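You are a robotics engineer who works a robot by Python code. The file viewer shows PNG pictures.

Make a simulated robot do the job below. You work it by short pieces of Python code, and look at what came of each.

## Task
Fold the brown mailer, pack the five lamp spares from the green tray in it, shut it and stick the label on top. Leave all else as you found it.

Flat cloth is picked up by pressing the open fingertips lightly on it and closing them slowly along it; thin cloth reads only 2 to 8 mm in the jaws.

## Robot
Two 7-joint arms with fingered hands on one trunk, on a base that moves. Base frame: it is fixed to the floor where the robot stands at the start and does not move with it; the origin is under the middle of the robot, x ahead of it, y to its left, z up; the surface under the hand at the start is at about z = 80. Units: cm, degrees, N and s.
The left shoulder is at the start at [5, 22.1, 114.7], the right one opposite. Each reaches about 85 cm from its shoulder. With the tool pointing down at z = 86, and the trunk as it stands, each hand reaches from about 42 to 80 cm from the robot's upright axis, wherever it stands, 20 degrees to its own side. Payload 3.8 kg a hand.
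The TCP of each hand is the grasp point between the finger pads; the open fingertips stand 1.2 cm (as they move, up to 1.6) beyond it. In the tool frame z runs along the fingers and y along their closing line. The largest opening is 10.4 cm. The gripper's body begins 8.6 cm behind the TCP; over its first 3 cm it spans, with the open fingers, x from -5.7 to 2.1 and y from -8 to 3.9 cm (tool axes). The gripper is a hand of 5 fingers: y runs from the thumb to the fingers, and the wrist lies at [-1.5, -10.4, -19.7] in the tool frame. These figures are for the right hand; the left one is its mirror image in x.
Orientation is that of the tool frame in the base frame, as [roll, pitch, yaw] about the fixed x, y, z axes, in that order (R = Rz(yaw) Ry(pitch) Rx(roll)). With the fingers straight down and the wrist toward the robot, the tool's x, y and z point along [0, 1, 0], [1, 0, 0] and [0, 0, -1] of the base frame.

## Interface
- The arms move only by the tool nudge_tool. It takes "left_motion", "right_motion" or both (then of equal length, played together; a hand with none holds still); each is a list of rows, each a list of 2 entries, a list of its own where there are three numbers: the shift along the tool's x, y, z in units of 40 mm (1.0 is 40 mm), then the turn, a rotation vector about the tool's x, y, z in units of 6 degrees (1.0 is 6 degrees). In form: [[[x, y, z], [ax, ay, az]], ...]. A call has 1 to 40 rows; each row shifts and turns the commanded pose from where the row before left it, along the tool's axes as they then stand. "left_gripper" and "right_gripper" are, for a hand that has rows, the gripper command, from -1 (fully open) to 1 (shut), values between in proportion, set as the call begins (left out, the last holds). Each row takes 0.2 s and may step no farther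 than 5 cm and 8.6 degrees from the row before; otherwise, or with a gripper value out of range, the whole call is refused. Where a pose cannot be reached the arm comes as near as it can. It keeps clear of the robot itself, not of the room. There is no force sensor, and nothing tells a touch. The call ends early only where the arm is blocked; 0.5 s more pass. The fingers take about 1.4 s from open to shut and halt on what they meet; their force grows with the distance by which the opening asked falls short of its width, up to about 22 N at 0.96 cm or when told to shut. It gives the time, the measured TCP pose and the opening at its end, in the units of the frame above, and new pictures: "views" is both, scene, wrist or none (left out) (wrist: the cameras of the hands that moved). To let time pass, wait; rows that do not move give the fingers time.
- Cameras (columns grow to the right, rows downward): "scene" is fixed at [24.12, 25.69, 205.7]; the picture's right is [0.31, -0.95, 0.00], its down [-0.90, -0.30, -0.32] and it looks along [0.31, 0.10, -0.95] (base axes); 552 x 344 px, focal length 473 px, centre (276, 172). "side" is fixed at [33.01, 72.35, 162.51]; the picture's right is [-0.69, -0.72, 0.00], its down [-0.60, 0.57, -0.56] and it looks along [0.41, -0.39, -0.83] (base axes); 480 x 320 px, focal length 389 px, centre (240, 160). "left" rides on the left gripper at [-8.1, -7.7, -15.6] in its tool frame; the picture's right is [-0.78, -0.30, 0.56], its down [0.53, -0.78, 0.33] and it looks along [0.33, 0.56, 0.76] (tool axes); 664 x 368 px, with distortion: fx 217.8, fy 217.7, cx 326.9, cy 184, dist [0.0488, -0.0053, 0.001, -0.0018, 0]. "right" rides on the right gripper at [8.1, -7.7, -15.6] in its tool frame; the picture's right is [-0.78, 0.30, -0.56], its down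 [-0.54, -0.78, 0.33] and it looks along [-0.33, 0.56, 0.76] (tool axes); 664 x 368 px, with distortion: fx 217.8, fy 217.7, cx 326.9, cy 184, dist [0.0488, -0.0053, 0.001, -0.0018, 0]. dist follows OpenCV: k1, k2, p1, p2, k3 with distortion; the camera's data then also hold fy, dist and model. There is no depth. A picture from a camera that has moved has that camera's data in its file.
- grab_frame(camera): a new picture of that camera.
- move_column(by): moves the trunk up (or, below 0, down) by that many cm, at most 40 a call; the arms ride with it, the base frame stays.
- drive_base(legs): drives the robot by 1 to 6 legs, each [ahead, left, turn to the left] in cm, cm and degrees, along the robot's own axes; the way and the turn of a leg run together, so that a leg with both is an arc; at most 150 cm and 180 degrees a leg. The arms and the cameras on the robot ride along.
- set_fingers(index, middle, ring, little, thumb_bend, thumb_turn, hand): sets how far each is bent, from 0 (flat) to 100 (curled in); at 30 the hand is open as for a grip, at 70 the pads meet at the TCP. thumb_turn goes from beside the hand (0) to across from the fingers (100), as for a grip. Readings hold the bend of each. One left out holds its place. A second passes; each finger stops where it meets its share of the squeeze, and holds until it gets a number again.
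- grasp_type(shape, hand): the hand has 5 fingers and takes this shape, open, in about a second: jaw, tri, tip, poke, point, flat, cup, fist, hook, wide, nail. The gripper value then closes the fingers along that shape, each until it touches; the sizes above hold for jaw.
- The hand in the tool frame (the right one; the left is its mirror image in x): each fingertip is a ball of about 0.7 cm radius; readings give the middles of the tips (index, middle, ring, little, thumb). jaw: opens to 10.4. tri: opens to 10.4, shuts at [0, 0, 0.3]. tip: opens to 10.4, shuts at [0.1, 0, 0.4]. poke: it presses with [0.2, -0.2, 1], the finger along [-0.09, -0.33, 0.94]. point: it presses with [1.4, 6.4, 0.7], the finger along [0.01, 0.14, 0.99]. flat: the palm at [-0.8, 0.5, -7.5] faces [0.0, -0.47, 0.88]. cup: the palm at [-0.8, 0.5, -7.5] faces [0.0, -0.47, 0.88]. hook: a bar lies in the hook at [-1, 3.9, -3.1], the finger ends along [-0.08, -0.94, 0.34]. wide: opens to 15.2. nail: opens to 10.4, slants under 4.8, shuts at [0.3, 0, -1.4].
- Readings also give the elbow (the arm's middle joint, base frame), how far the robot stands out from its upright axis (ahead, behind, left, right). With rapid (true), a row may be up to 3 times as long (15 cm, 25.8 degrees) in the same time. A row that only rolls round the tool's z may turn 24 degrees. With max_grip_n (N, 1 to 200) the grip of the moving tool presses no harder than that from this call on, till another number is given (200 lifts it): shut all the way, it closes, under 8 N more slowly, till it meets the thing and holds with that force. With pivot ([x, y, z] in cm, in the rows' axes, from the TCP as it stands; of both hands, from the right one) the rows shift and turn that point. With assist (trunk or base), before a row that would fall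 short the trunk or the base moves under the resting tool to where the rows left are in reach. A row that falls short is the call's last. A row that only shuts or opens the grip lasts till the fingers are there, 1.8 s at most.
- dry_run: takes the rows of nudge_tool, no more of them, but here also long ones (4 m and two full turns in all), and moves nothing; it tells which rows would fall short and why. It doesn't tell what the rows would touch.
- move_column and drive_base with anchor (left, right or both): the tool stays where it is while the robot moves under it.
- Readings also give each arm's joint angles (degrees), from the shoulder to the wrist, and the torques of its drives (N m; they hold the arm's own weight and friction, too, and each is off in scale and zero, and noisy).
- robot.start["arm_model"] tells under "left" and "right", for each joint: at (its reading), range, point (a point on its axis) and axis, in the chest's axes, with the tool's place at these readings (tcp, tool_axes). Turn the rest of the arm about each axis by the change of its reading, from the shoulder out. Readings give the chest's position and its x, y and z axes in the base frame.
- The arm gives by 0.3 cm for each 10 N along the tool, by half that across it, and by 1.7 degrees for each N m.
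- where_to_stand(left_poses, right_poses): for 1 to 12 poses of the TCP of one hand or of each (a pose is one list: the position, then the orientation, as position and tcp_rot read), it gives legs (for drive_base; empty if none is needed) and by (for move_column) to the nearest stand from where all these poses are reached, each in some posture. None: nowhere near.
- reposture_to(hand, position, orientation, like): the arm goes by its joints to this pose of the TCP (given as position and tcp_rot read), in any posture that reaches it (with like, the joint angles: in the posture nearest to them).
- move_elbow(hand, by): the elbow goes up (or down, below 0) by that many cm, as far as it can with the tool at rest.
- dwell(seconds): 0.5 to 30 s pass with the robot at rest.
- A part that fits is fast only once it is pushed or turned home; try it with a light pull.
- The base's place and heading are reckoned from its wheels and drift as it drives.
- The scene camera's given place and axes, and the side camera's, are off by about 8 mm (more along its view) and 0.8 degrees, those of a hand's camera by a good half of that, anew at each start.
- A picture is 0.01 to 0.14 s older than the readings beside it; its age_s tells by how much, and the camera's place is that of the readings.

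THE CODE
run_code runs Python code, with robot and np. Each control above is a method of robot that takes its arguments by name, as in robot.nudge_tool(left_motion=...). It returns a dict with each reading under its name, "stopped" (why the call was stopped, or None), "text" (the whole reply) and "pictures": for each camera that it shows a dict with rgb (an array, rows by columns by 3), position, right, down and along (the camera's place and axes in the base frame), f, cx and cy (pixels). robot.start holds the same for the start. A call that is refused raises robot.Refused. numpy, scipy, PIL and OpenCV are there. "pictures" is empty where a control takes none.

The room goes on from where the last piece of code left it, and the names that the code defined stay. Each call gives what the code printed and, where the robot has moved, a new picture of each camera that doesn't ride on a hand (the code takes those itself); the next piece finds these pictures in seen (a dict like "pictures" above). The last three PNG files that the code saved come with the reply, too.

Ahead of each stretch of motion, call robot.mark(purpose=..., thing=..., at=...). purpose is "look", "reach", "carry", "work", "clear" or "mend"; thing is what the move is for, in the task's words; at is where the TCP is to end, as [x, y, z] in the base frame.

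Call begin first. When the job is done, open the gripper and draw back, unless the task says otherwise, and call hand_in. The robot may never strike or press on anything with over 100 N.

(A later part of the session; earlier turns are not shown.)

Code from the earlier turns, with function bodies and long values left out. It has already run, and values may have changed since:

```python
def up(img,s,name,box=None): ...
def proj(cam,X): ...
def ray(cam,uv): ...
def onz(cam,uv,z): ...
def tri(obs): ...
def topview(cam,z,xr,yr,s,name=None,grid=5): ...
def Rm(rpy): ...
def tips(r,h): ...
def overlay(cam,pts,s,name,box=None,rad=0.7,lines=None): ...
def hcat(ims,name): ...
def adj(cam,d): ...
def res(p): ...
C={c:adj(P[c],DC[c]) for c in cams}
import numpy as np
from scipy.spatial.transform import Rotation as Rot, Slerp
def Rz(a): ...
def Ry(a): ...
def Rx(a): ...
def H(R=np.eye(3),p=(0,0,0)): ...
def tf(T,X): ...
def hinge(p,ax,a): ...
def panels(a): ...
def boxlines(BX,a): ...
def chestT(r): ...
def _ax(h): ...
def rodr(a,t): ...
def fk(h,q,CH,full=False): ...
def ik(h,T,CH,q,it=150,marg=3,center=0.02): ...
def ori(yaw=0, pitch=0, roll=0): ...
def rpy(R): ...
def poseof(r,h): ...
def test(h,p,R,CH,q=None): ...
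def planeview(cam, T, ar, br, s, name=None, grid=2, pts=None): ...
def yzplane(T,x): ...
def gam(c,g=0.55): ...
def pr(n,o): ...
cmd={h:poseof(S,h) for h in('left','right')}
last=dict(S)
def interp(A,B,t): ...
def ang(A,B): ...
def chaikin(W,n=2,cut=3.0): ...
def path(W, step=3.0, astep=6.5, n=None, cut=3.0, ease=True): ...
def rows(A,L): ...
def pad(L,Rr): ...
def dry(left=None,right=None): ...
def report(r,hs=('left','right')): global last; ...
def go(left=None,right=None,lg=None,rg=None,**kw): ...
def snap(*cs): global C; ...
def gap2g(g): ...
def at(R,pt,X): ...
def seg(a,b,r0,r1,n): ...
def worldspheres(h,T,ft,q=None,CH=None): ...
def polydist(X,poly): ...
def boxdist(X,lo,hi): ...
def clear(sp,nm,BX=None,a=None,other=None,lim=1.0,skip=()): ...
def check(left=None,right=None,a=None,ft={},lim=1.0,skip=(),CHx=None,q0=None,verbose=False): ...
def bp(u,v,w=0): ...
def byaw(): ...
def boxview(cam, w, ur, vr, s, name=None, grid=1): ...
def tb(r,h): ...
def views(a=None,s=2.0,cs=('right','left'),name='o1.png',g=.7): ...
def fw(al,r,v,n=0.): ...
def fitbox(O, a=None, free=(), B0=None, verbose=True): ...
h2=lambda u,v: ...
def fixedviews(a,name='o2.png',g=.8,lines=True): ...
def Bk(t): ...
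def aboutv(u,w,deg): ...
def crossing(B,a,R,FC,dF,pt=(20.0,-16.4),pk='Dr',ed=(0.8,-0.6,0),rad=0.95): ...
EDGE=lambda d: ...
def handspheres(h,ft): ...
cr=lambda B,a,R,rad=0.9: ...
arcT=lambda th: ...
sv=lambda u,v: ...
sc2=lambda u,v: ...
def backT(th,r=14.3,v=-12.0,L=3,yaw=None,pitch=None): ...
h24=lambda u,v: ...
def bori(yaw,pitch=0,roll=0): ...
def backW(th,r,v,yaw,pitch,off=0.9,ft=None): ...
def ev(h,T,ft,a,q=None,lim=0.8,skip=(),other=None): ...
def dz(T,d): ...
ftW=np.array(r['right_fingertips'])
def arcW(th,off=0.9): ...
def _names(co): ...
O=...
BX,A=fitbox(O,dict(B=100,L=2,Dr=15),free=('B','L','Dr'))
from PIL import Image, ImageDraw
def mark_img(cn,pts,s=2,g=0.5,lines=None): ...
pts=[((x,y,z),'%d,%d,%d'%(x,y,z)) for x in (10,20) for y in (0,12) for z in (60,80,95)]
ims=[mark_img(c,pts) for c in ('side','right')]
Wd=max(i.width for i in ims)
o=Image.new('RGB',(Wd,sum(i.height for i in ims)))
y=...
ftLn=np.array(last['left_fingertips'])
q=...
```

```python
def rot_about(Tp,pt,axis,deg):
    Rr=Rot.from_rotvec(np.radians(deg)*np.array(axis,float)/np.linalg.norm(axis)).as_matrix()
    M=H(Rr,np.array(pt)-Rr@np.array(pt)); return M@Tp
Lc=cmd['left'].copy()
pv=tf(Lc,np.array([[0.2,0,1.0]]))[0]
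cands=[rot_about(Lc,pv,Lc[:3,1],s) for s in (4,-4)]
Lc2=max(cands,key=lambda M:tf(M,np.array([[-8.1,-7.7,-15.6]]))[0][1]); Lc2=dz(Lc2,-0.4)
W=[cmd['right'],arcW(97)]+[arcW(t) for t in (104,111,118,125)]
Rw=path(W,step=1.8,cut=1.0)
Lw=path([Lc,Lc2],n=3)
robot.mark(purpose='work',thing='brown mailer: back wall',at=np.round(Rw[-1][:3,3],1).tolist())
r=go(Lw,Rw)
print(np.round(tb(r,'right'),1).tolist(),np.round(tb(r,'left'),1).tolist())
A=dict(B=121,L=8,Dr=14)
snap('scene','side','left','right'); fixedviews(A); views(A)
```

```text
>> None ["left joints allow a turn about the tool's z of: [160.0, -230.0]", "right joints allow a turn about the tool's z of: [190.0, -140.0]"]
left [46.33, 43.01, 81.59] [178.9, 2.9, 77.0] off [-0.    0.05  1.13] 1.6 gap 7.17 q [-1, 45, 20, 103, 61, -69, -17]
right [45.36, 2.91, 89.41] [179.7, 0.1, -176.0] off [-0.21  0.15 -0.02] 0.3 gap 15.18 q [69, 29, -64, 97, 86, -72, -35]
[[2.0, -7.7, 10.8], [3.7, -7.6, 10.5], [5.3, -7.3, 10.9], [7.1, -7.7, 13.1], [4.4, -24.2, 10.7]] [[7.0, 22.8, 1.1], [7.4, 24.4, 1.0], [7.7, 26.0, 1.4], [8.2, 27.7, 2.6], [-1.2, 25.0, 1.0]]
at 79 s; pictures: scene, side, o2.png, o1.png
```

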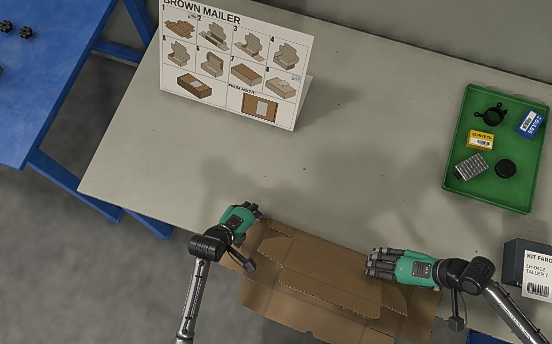

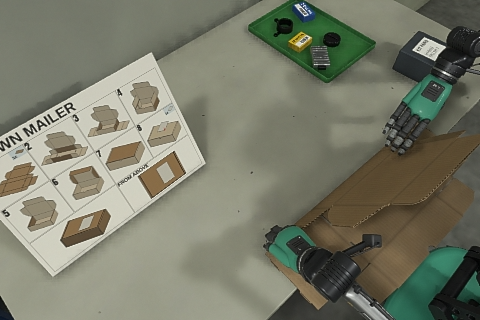

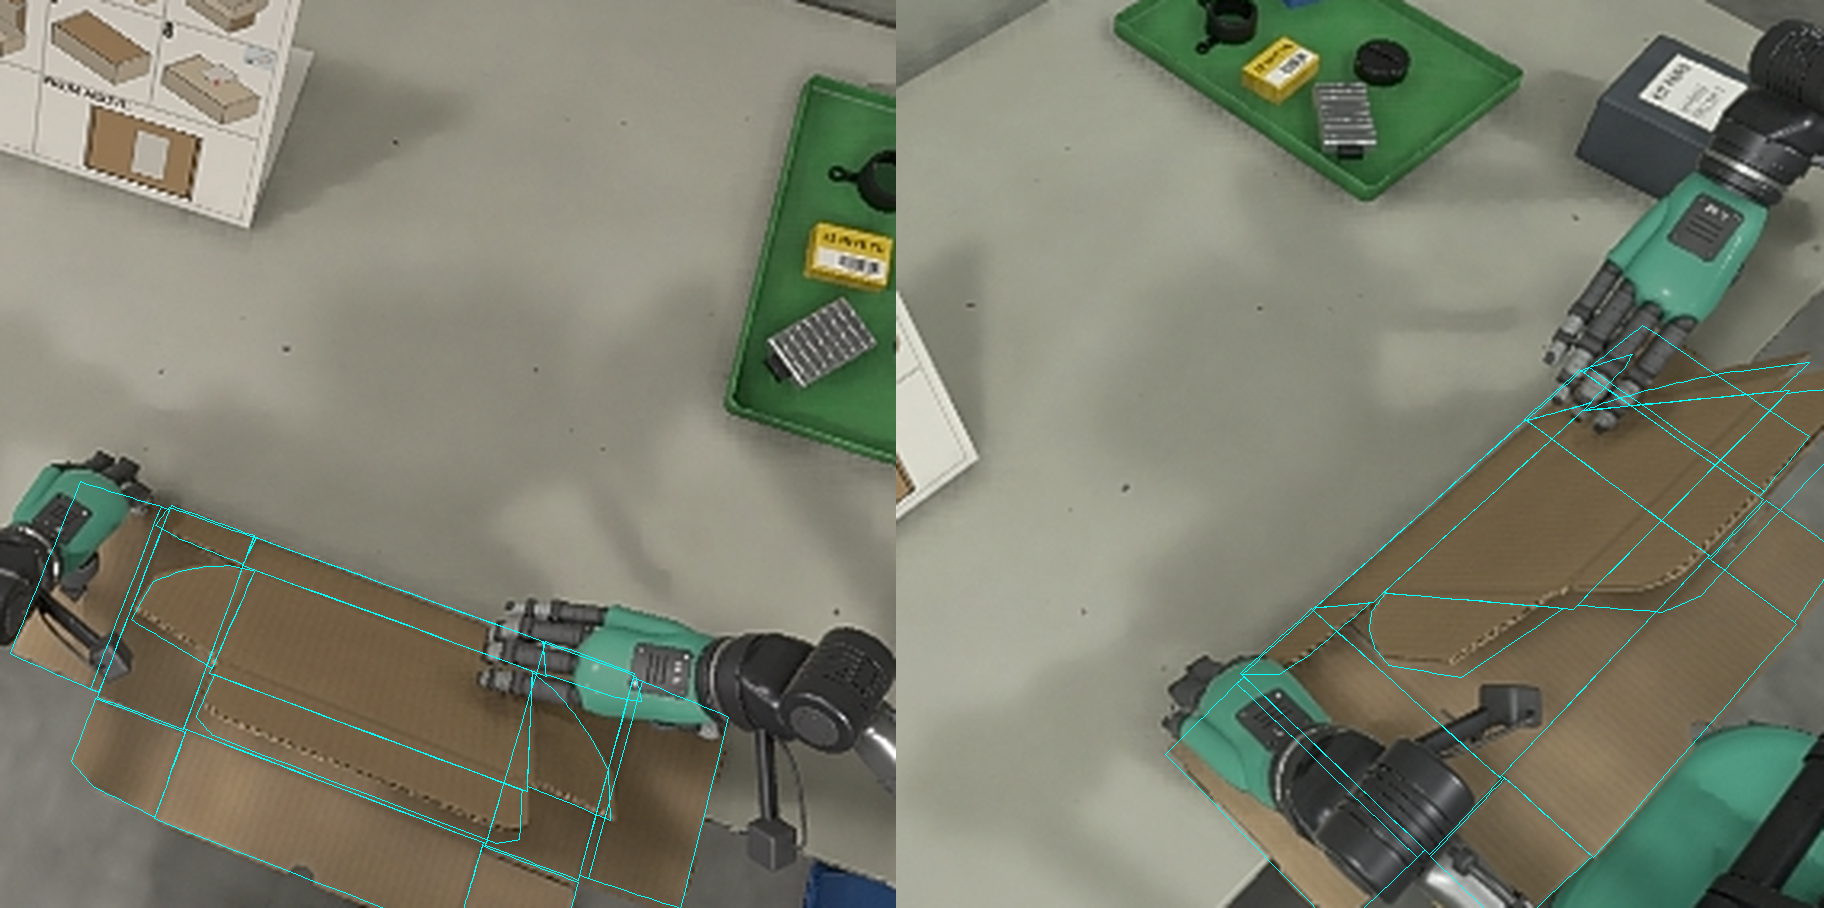

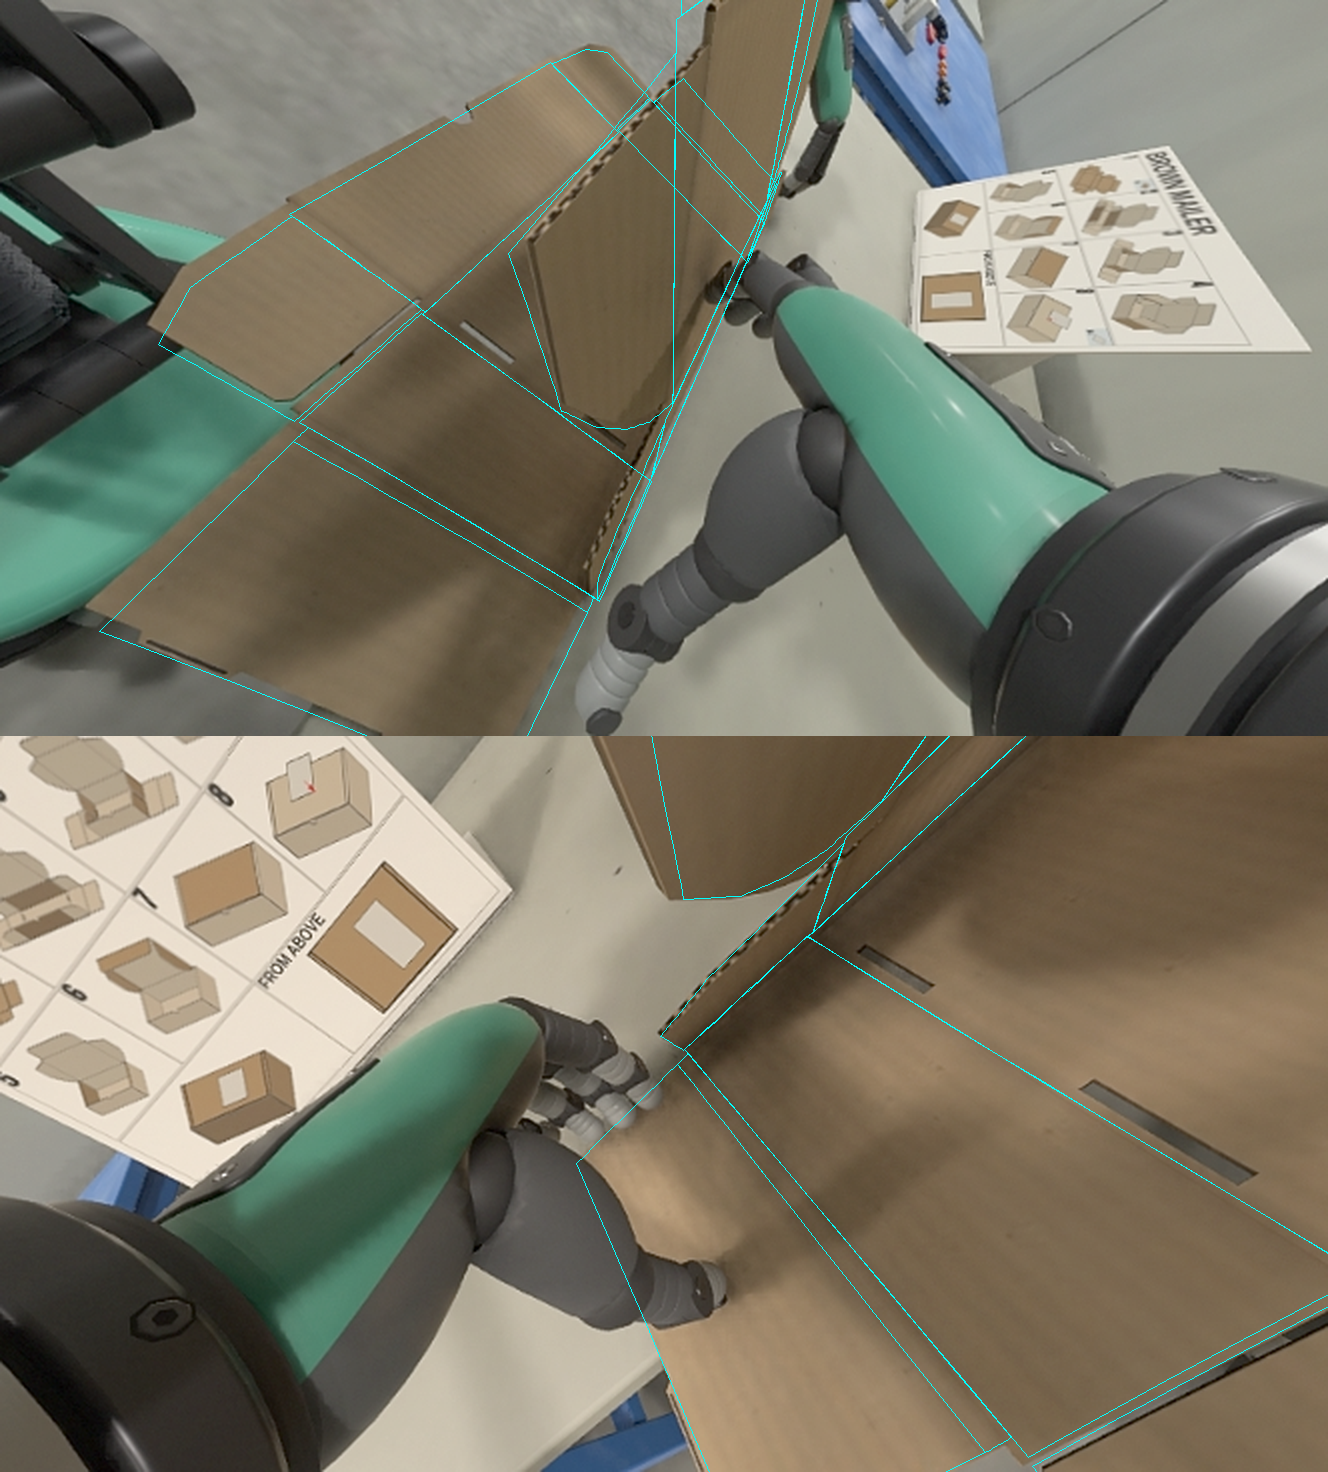

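```python
Rw=path([cmd['right']]+[arcW(t) for t in (132,139,146,152,158)],step=1.6,cut=1.0)
robot.mark(purpose='work',thing='brown mailer: back wall',at=np.round(Rw[-1][:3,3],1).tolist())
r=go(None,Rw)
print(np.round(tb(r,'right'),1).tolist())
snap('scene','side','left','right'); fixedviews(dict(B=156,L=6,Dr=14),name='o3.png')
Rw=path([cmd['right']]+[arcW(t) for t in (150,140,130,120,110,100,90,80)],step=1.6,cut=1.0)
r=go(None,Rw)
print(np.round(tb(r,'right'),1).tolist())
A=dict(B=80,L=2,Dr=12)
snap('scene','side','left','right'); fixedviews(A); views(A)
```

```text
>> None ["right joints allow a turn about the tool's z of: [120.0, -150.0]"]
left [46.35, 42.98, 81.54] [179.0, 3.3, 77.1] off [0.02 0.02 1.08] 1.2 gap 6.86 q [-1, 45, 20, 103, 61, -69, -17]
right [42.88, 3.05, 84.14] [177.5, 0.4, -177.5] off [0.07 0.22 0.72] 2.6 gap 15.18 q [61, 32, -66, 102, 82, -65, -35]
[[-0.3, -7.5, 6.1], [1.5, -7.4, 5.8], [3.0, -7.4, 6.0], [4.9, -7.9, 8.2], [1.7, -24.3, 5.1]]
>> None ["right joints allow a turn about the tool's z of: [200.0, -40.0]"]
left [46.42, 43.16, 81.4] [178.9, 3.3, 77.0] off [0.09 0.2  0.94] 1.3 gap 6.86 q [-1, 45, 20, 103, 62, -69, -17]
right [55.14, 2.04, 91.17] [175.0, -0.2, -174.1] off [-0.22 -0.08 -0.1 ] 0.2 gap 15.18 q [75, 18, -59, 68, 94, -77, -56]
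[[11.6, -8.5, 13.2], [13.2, -8.2, 13.1], [14.8, -8.0, 13.3], [16.7, -8.5, 15.5], [14.5, -24.8, 11.7]]
at 85 s; pictures: scene, side, o3.png, o2.png, o1.png
```

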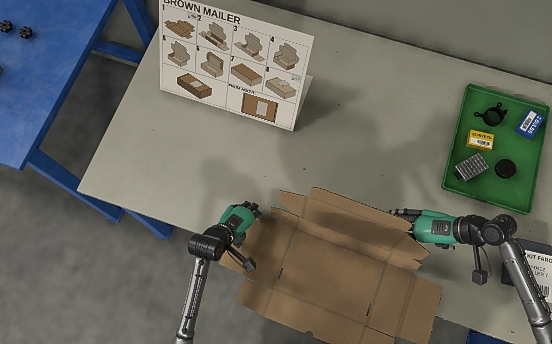

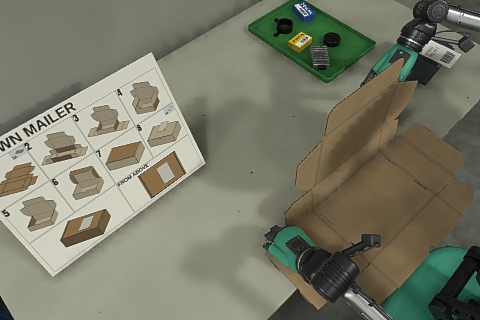

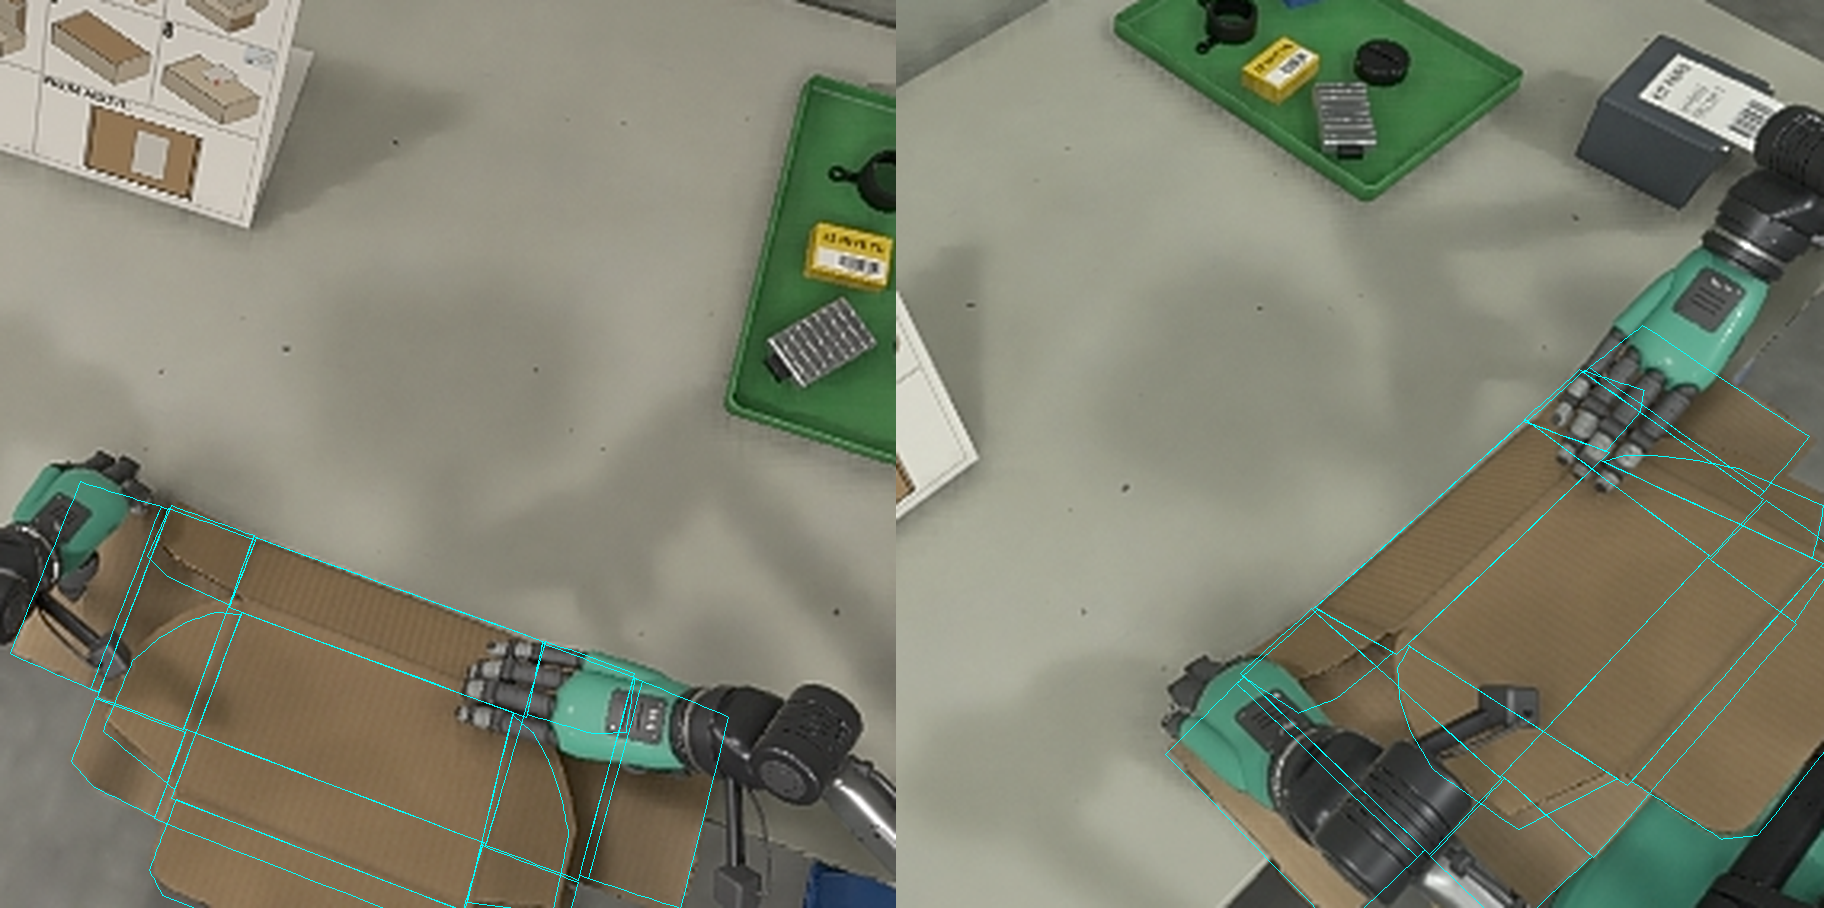

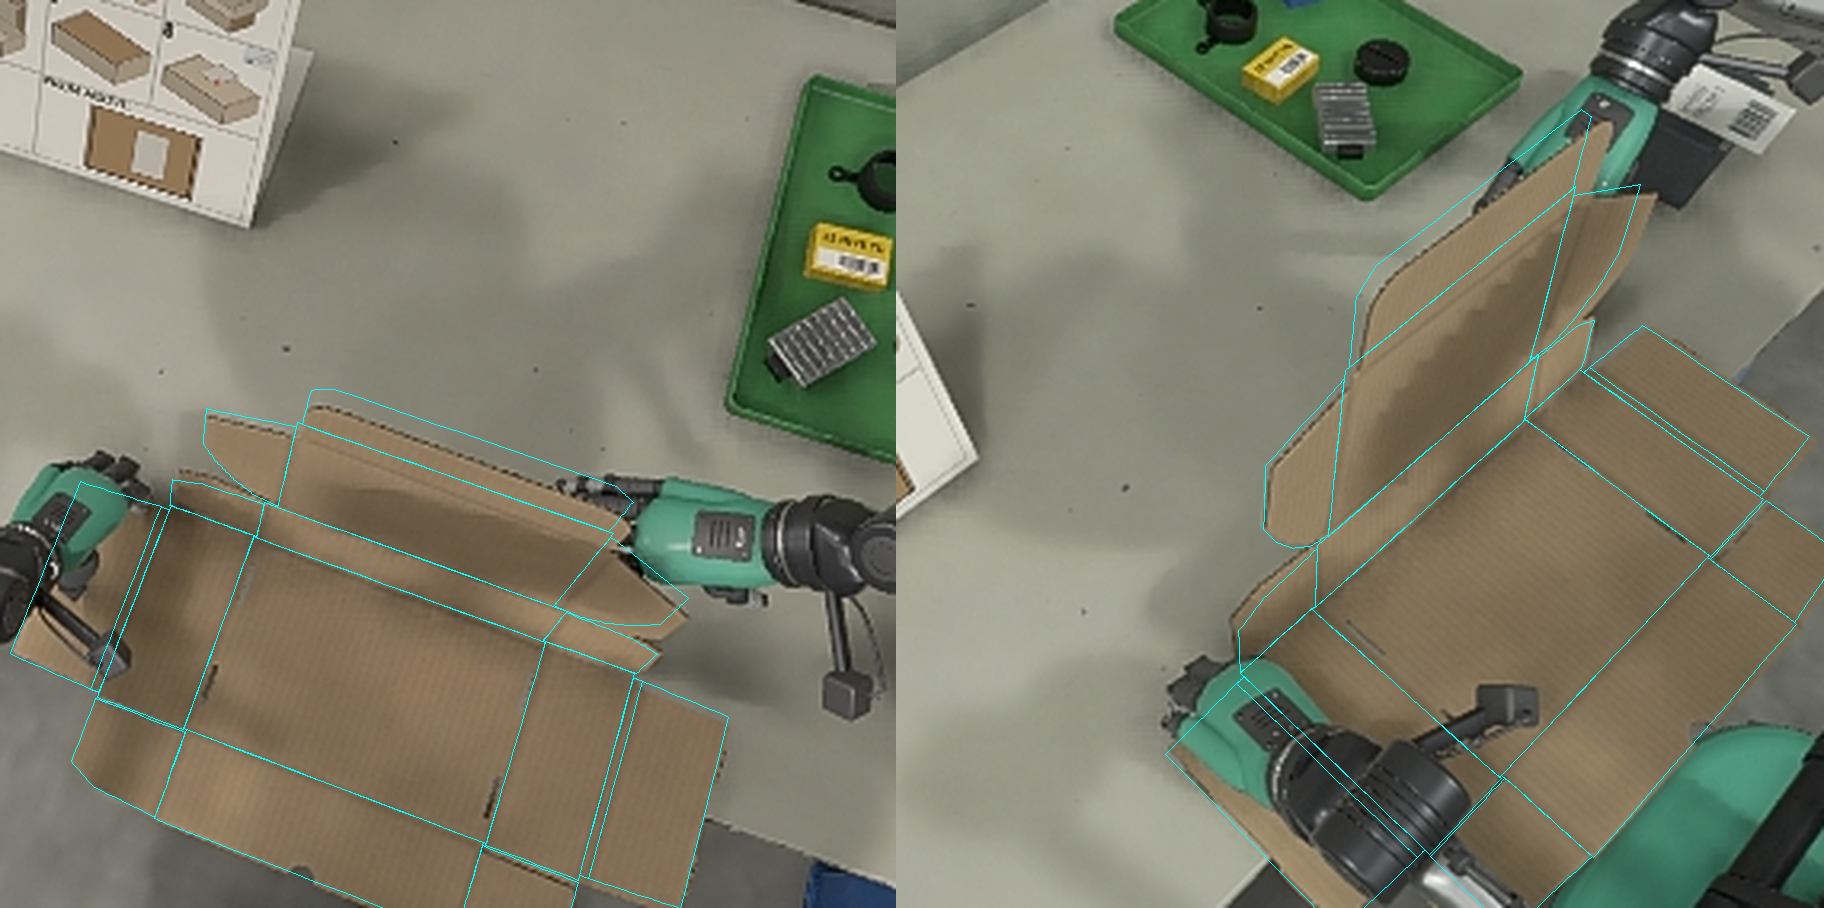

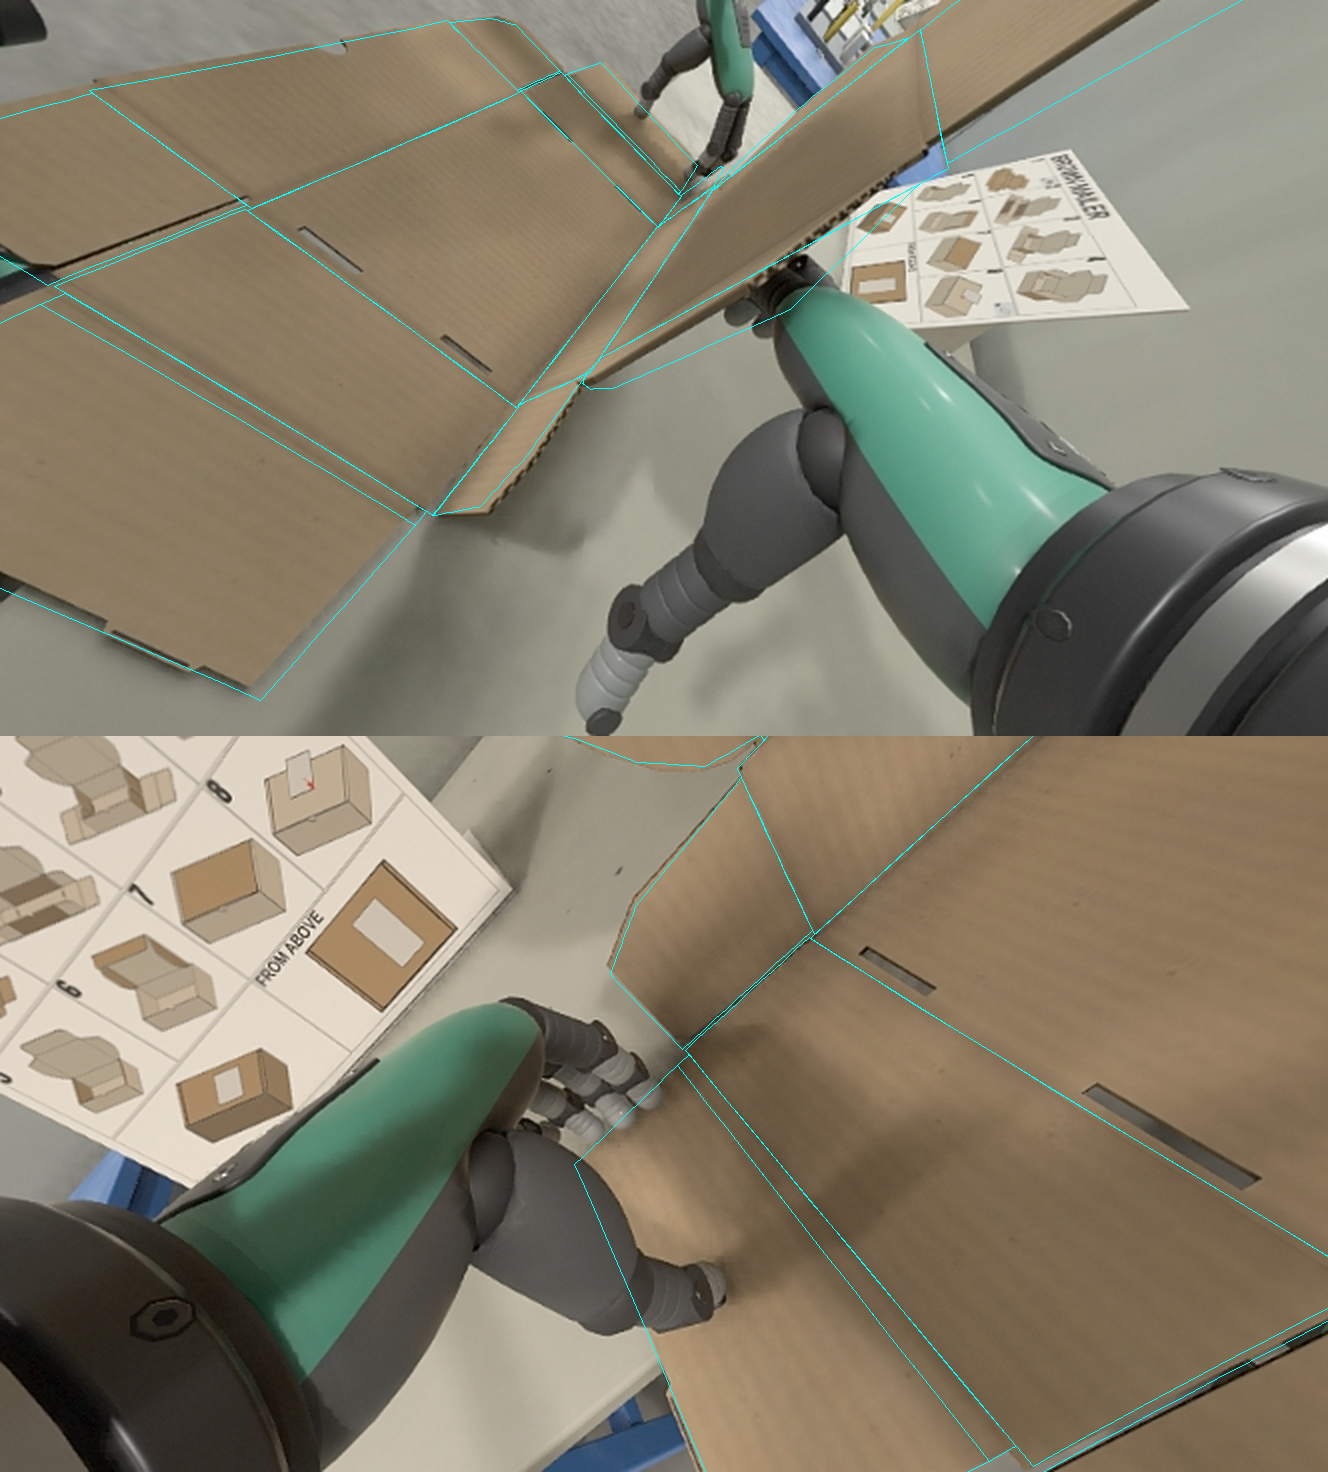

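```python
O=[('right',h2(247,686),'Ir',7.8,-28.38),('right',h2(248,198),'base',-8.6,-12.65),('right',h2(436,515),'Br',8.7,-20.4),('right',h2(491,511),'Br',14.05,-20.4),
('right',h2(302,230),'base',-6.2,-12.2),('right',h2(361,269),'base',-2.7,-12.2),('right',h2(444,338),'base',2.7,-12.2),('right',h2(489,372),'base',6.2,-12.2),
('left',h2(863,950-736),'base',6.2,12.2),('left',h2(933,991-736),'base',2.7,12.2),('left',h2(1090,1089-736),'base',-2.7,12.2),('left',h2(1253,1184-736),'base',-6.2,12.2),
('left',h2(609,967-736),'Bl',14.05,20.4),('left',h2(741,780-736),'Bl',15.7,12.55),('scene',sc2(729,717),'Ir',7.8,-28.38),
('side',sv(1656,195),'Dr',29.6,-18.15),('scene',sc2(689,616),'Dr',29.6,-18.15),('scene',sc2(206,414),'Dl',29.6,18.15),('side',sv(1268,473),'Dl',29.6,18.15),
('right',h2(925,151),'T',32.55,-11.1),('scene',sc2(295,434),'Dl',31.85,11.45)]
BX,A=fitbox(O,dict(B=80,L=6,Dr=15,Dl=0,Bl=0,Br=0),free=('B','L','Dr','Dl','Bl','Br'))
print(byaw(),BX[:3,3],A); print(np.round(tb(last,'right'),1).tolist())
ev('right',poseof(last,'right'),np.array(last['right_fingertips']),A,lim=2.5)
fixedviews(A); views(A)
```

```text
fit [42.23 19.07 -2.38 77.35  7.22 16.39 -0.51 -5.38 -4.65] ('B', 'L', 'Dr', 'Dl', 'Bl', 'Br') res cm [ 0.16  0.3  -0.25  0.14  0.02  0.11 -0.13  0.05 -0.29  0.03 -0.21  0.39
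 -0.22  0.01 -0.    0.18 -0.2   0.11 -0.2   0.15 -0.12  0.   -0.06  0.04
 -0.15  0.06 -0.06 -0.03 -0.15  0.4  -0.16  0.03 -0.49 -0.19 -0.11 -0.04
  0.13 -0.17  0.21 -0.25 -0.09  0.01]
-2.3847496657763267 [42.23068029 19.06736452 80.2       ] {'B': np.float64(77.35202671663548), 'L': np.float64(7.224495397788001), 'Dr': np.float64(16.38612830834106), 'Dl': np.float64(-0.5099314141459689), 'Bl': np.float64(-5.384735032636859), 'Br': np.float64(-4.645216421681357)}
[[11.8, -8.5, 13.2], [13.5, -8.2, 13.1], [15.1, -8.0, 13.3], [17.0, -8.4, 15.5], [14.9, -24.8, 11.7]]
  e0.0 [75, 18, -59, 68, 95, -77, -56] L/index -0.1; Dr/index -0.0; L/index_tip 0.4; Dr/palm 0.9; L/middle 1.7; Dr/middle 1.9; L/middle_tip 2.1; Dr/index_tip 2.4; L/palm 2.4
at 85 s; pictures: o2.png, o1.png
```

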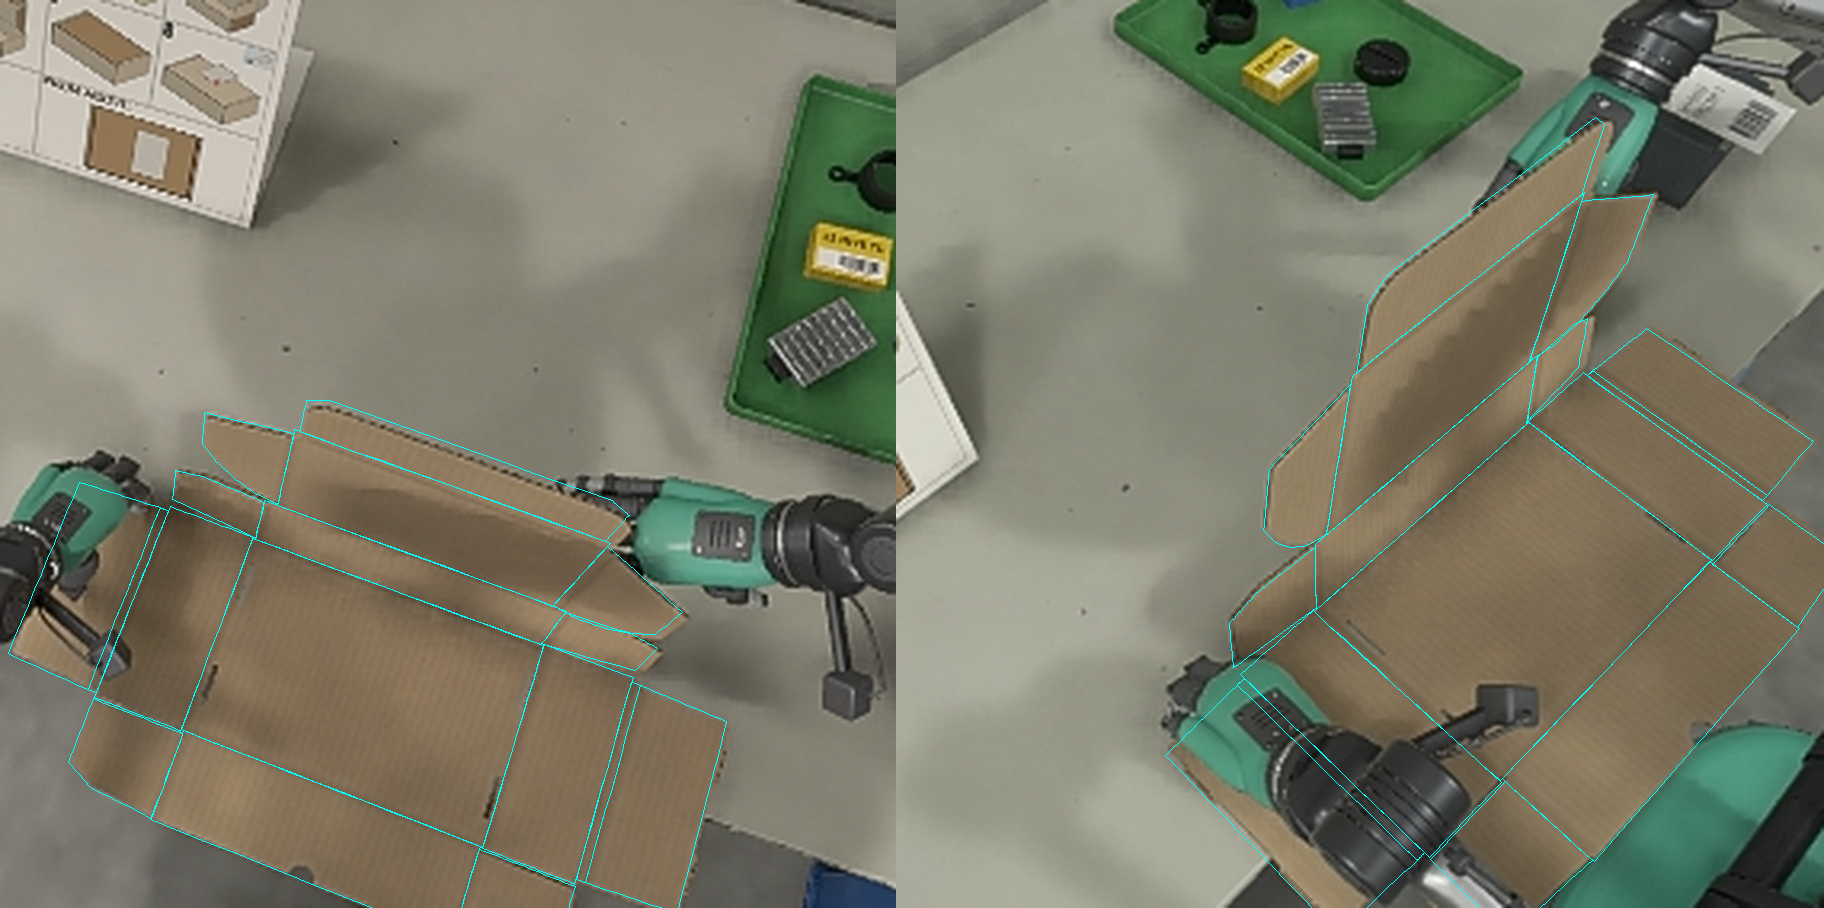

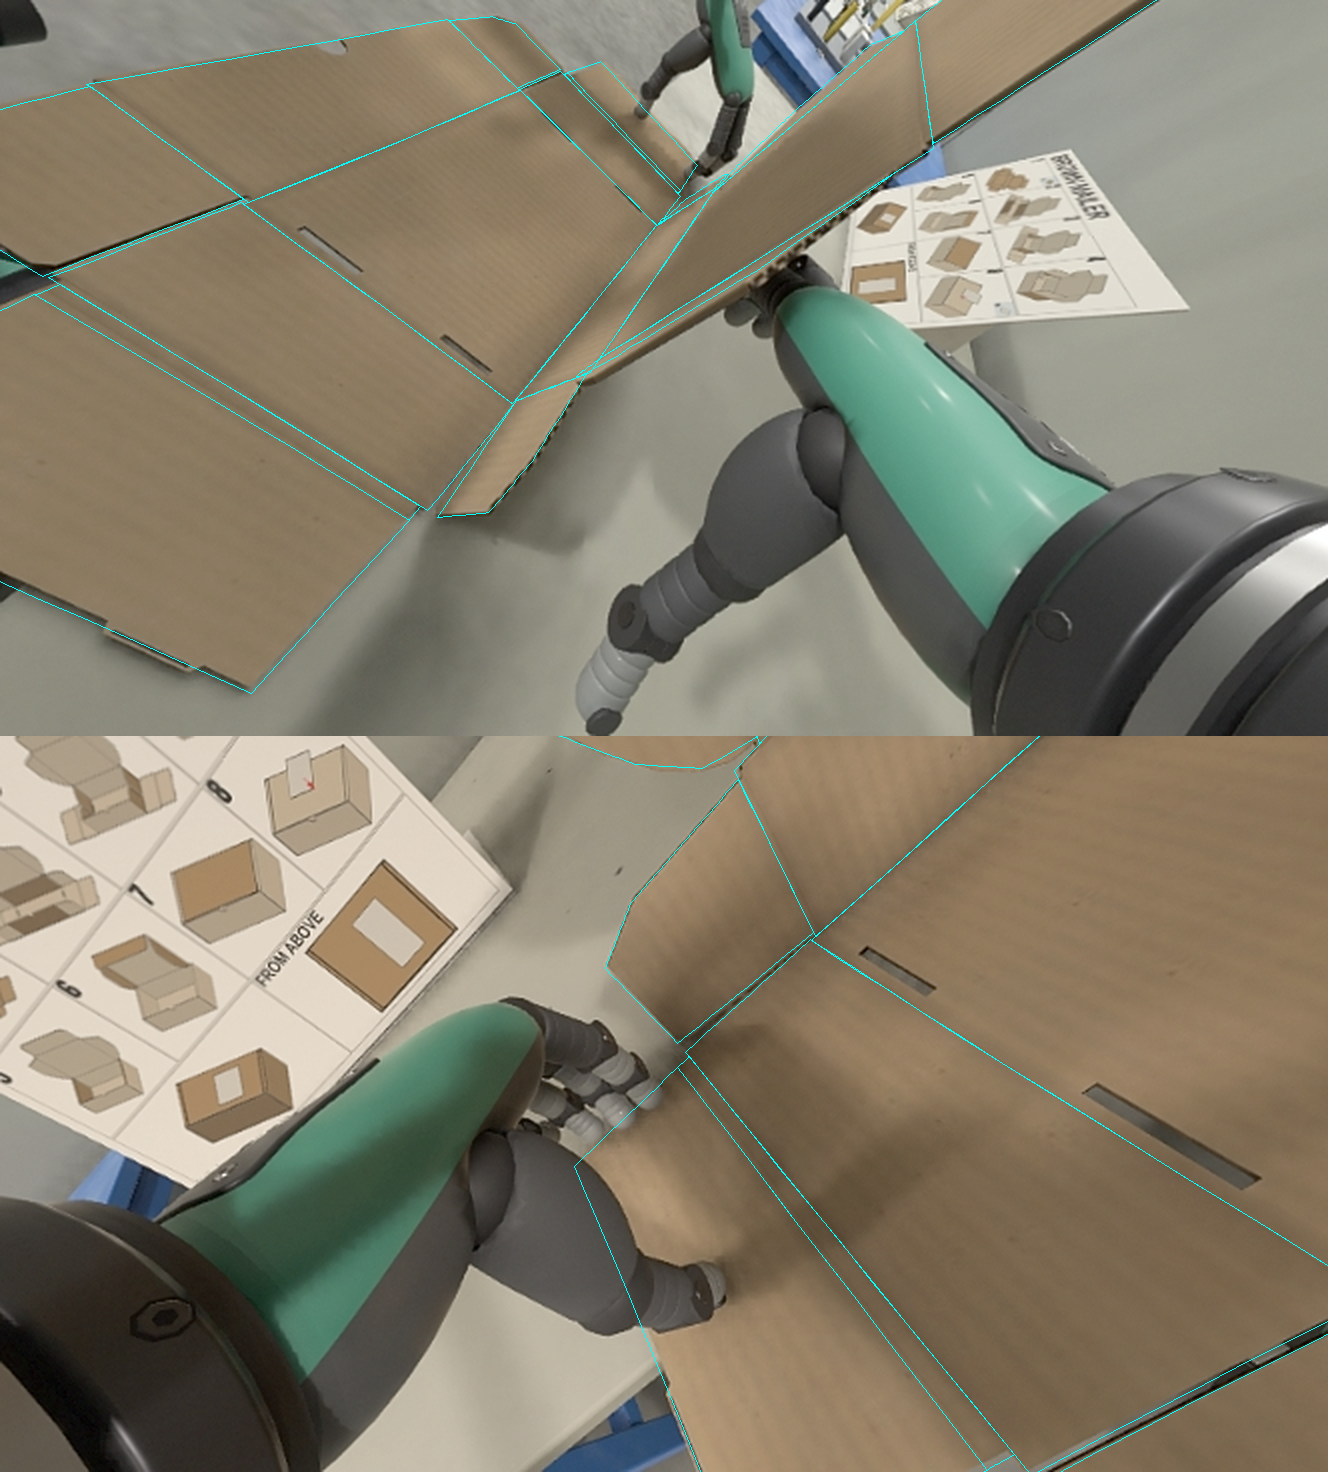

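```python
W=[cmd['right'],backW(70,13.3,-9.5,93,9),backW(60,13,-11,88,13),backW(52,12,-14,86,14),backW(46,10.5,-19,86,12),backW(44,8.5,-23,86,10)]
q=np.array(last['right_joint angles'])
for Tq in W[1:]:
    print(np.round(tf(np.linalg.inv(BX),tf(Tq,ftW[[0,4]])),1).tolist()); q=ev('right',Tq,ftW,dict(B=57,L=6,Dr=14,Br=-5),q,lim=1.0)
Rw=path(W,step=2.0,cut=1.5); print(len(Rw))
```

```text
[[13.8, -9.5, 12.2], [15.4, -25.8, 9.7]]
  e0.0 [71, 21, -57, 69, 95, -72, -56] Dr/palm -1.0; Dr/ring -1.0; L/ring -0.9; L/middle_tip -0.7; L/middle -0.5; Dr/middle -0.2; L/ring_tip 0.6; L/index_tip 0.7
[[15.7, -11.0, 10.8], [15.9, -27.2, 7.2]]
  e0.0 [67, 23, -55, 69, 96, -67, -57] Dr/palm -1.1; Dr/index -0.8; L/index -0.5; Dr/middle -0.1; L/index_tip 0.0; Dr/index_tip 0.1; L/middle 0.6
[[16.5, -14.0, 8.9], [16.1, -30.1, 5.0]]
  e0.0 [64, 26, -53, 69, 97, -66, -60] Dr/index 0.7
[[16.4, -19.0, 6.9], [16.0, -35.2, 3.6]]
  e0.0 [62, 31, -52, 69, 98, -68, -64] 
[[15.2, -23.0, 5.3], [14.8, -39.3, 2.5]]
  e0.0 [59, 37, -51, 73, 99, -69, -66] 
12
at 85 s; pictures: none, as the robot has not moved
```

```python
W=[cmd['right'],backW(70,13.3,-9.5,93,9),backW(60,13,-11,90,13),backW(52,12,-14,88,14),backW(45,10,-18.5,88,12),backW(42,7.3,-20,88,8)]
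for Tq in W[-2:]:
    print(np.round(tf(np.linalg.inv(BX),tf(Tq,ftW[[0,4]])),1).tolist()); q=ev('right',Tq,ftW,dict(B=55,L=6,Dr=14,Br=-5),q,lim=1.5)
Rw=path(W,step=2.0,cut=1.5)
robot.mark(purpose='reach',thing='brown mailer: back right ear',at=np.round(Rw[-1][:3,3],1).tolist())
r=go(None,Rw)
print(np.round(tb(r,'right'),1).tolist())
A.update(B=57,L=5,Dr=14,Dl=0)
snap('scene','side','left','right'); fixedviews(A); views(A)
```

```text
[[16.2, -18.5, 6.4], [16.3, -34.7, 3.1]]
  e0.0 [62, 29, -52, 67, 99, -70, -67] 
[[14.5, -20.0, 4.2], [14.6, -36.4, 2.0]]
  e0.0 [61, 33, -54, 72, 96, -69, -64] table/thumb_tip 1.3; Br/index_tip 1.4; Br/index 1.5
>> None ["right joints allow a turn about the tool's z of: [230.0, -60.0]"]
left [46.41, 43.17, 81.41] [179.1, 3.4, 77.0] off [0.08 0.21 0.95] 1.1 gap 7.1 q [-1, 45, 20, 103, 62, -69, -17]
right [55.87, -9.43, 81.84] [171.5, 0.3, 175.7] off [-0.07  0.04 -0.09] 0.6 gap 15.18 q [60, 34, -54, 73, 97, -68, -64]
[[14.5, -19.9, 4.4], [16.2, -19.9, 4.3], [17.8, -20.0, 4.5], [19.6, -20.9, 6.6], [14.6, -36.4, 1.9]]
at 88 s; pictures: scene, side, o2.png, o1.png
```

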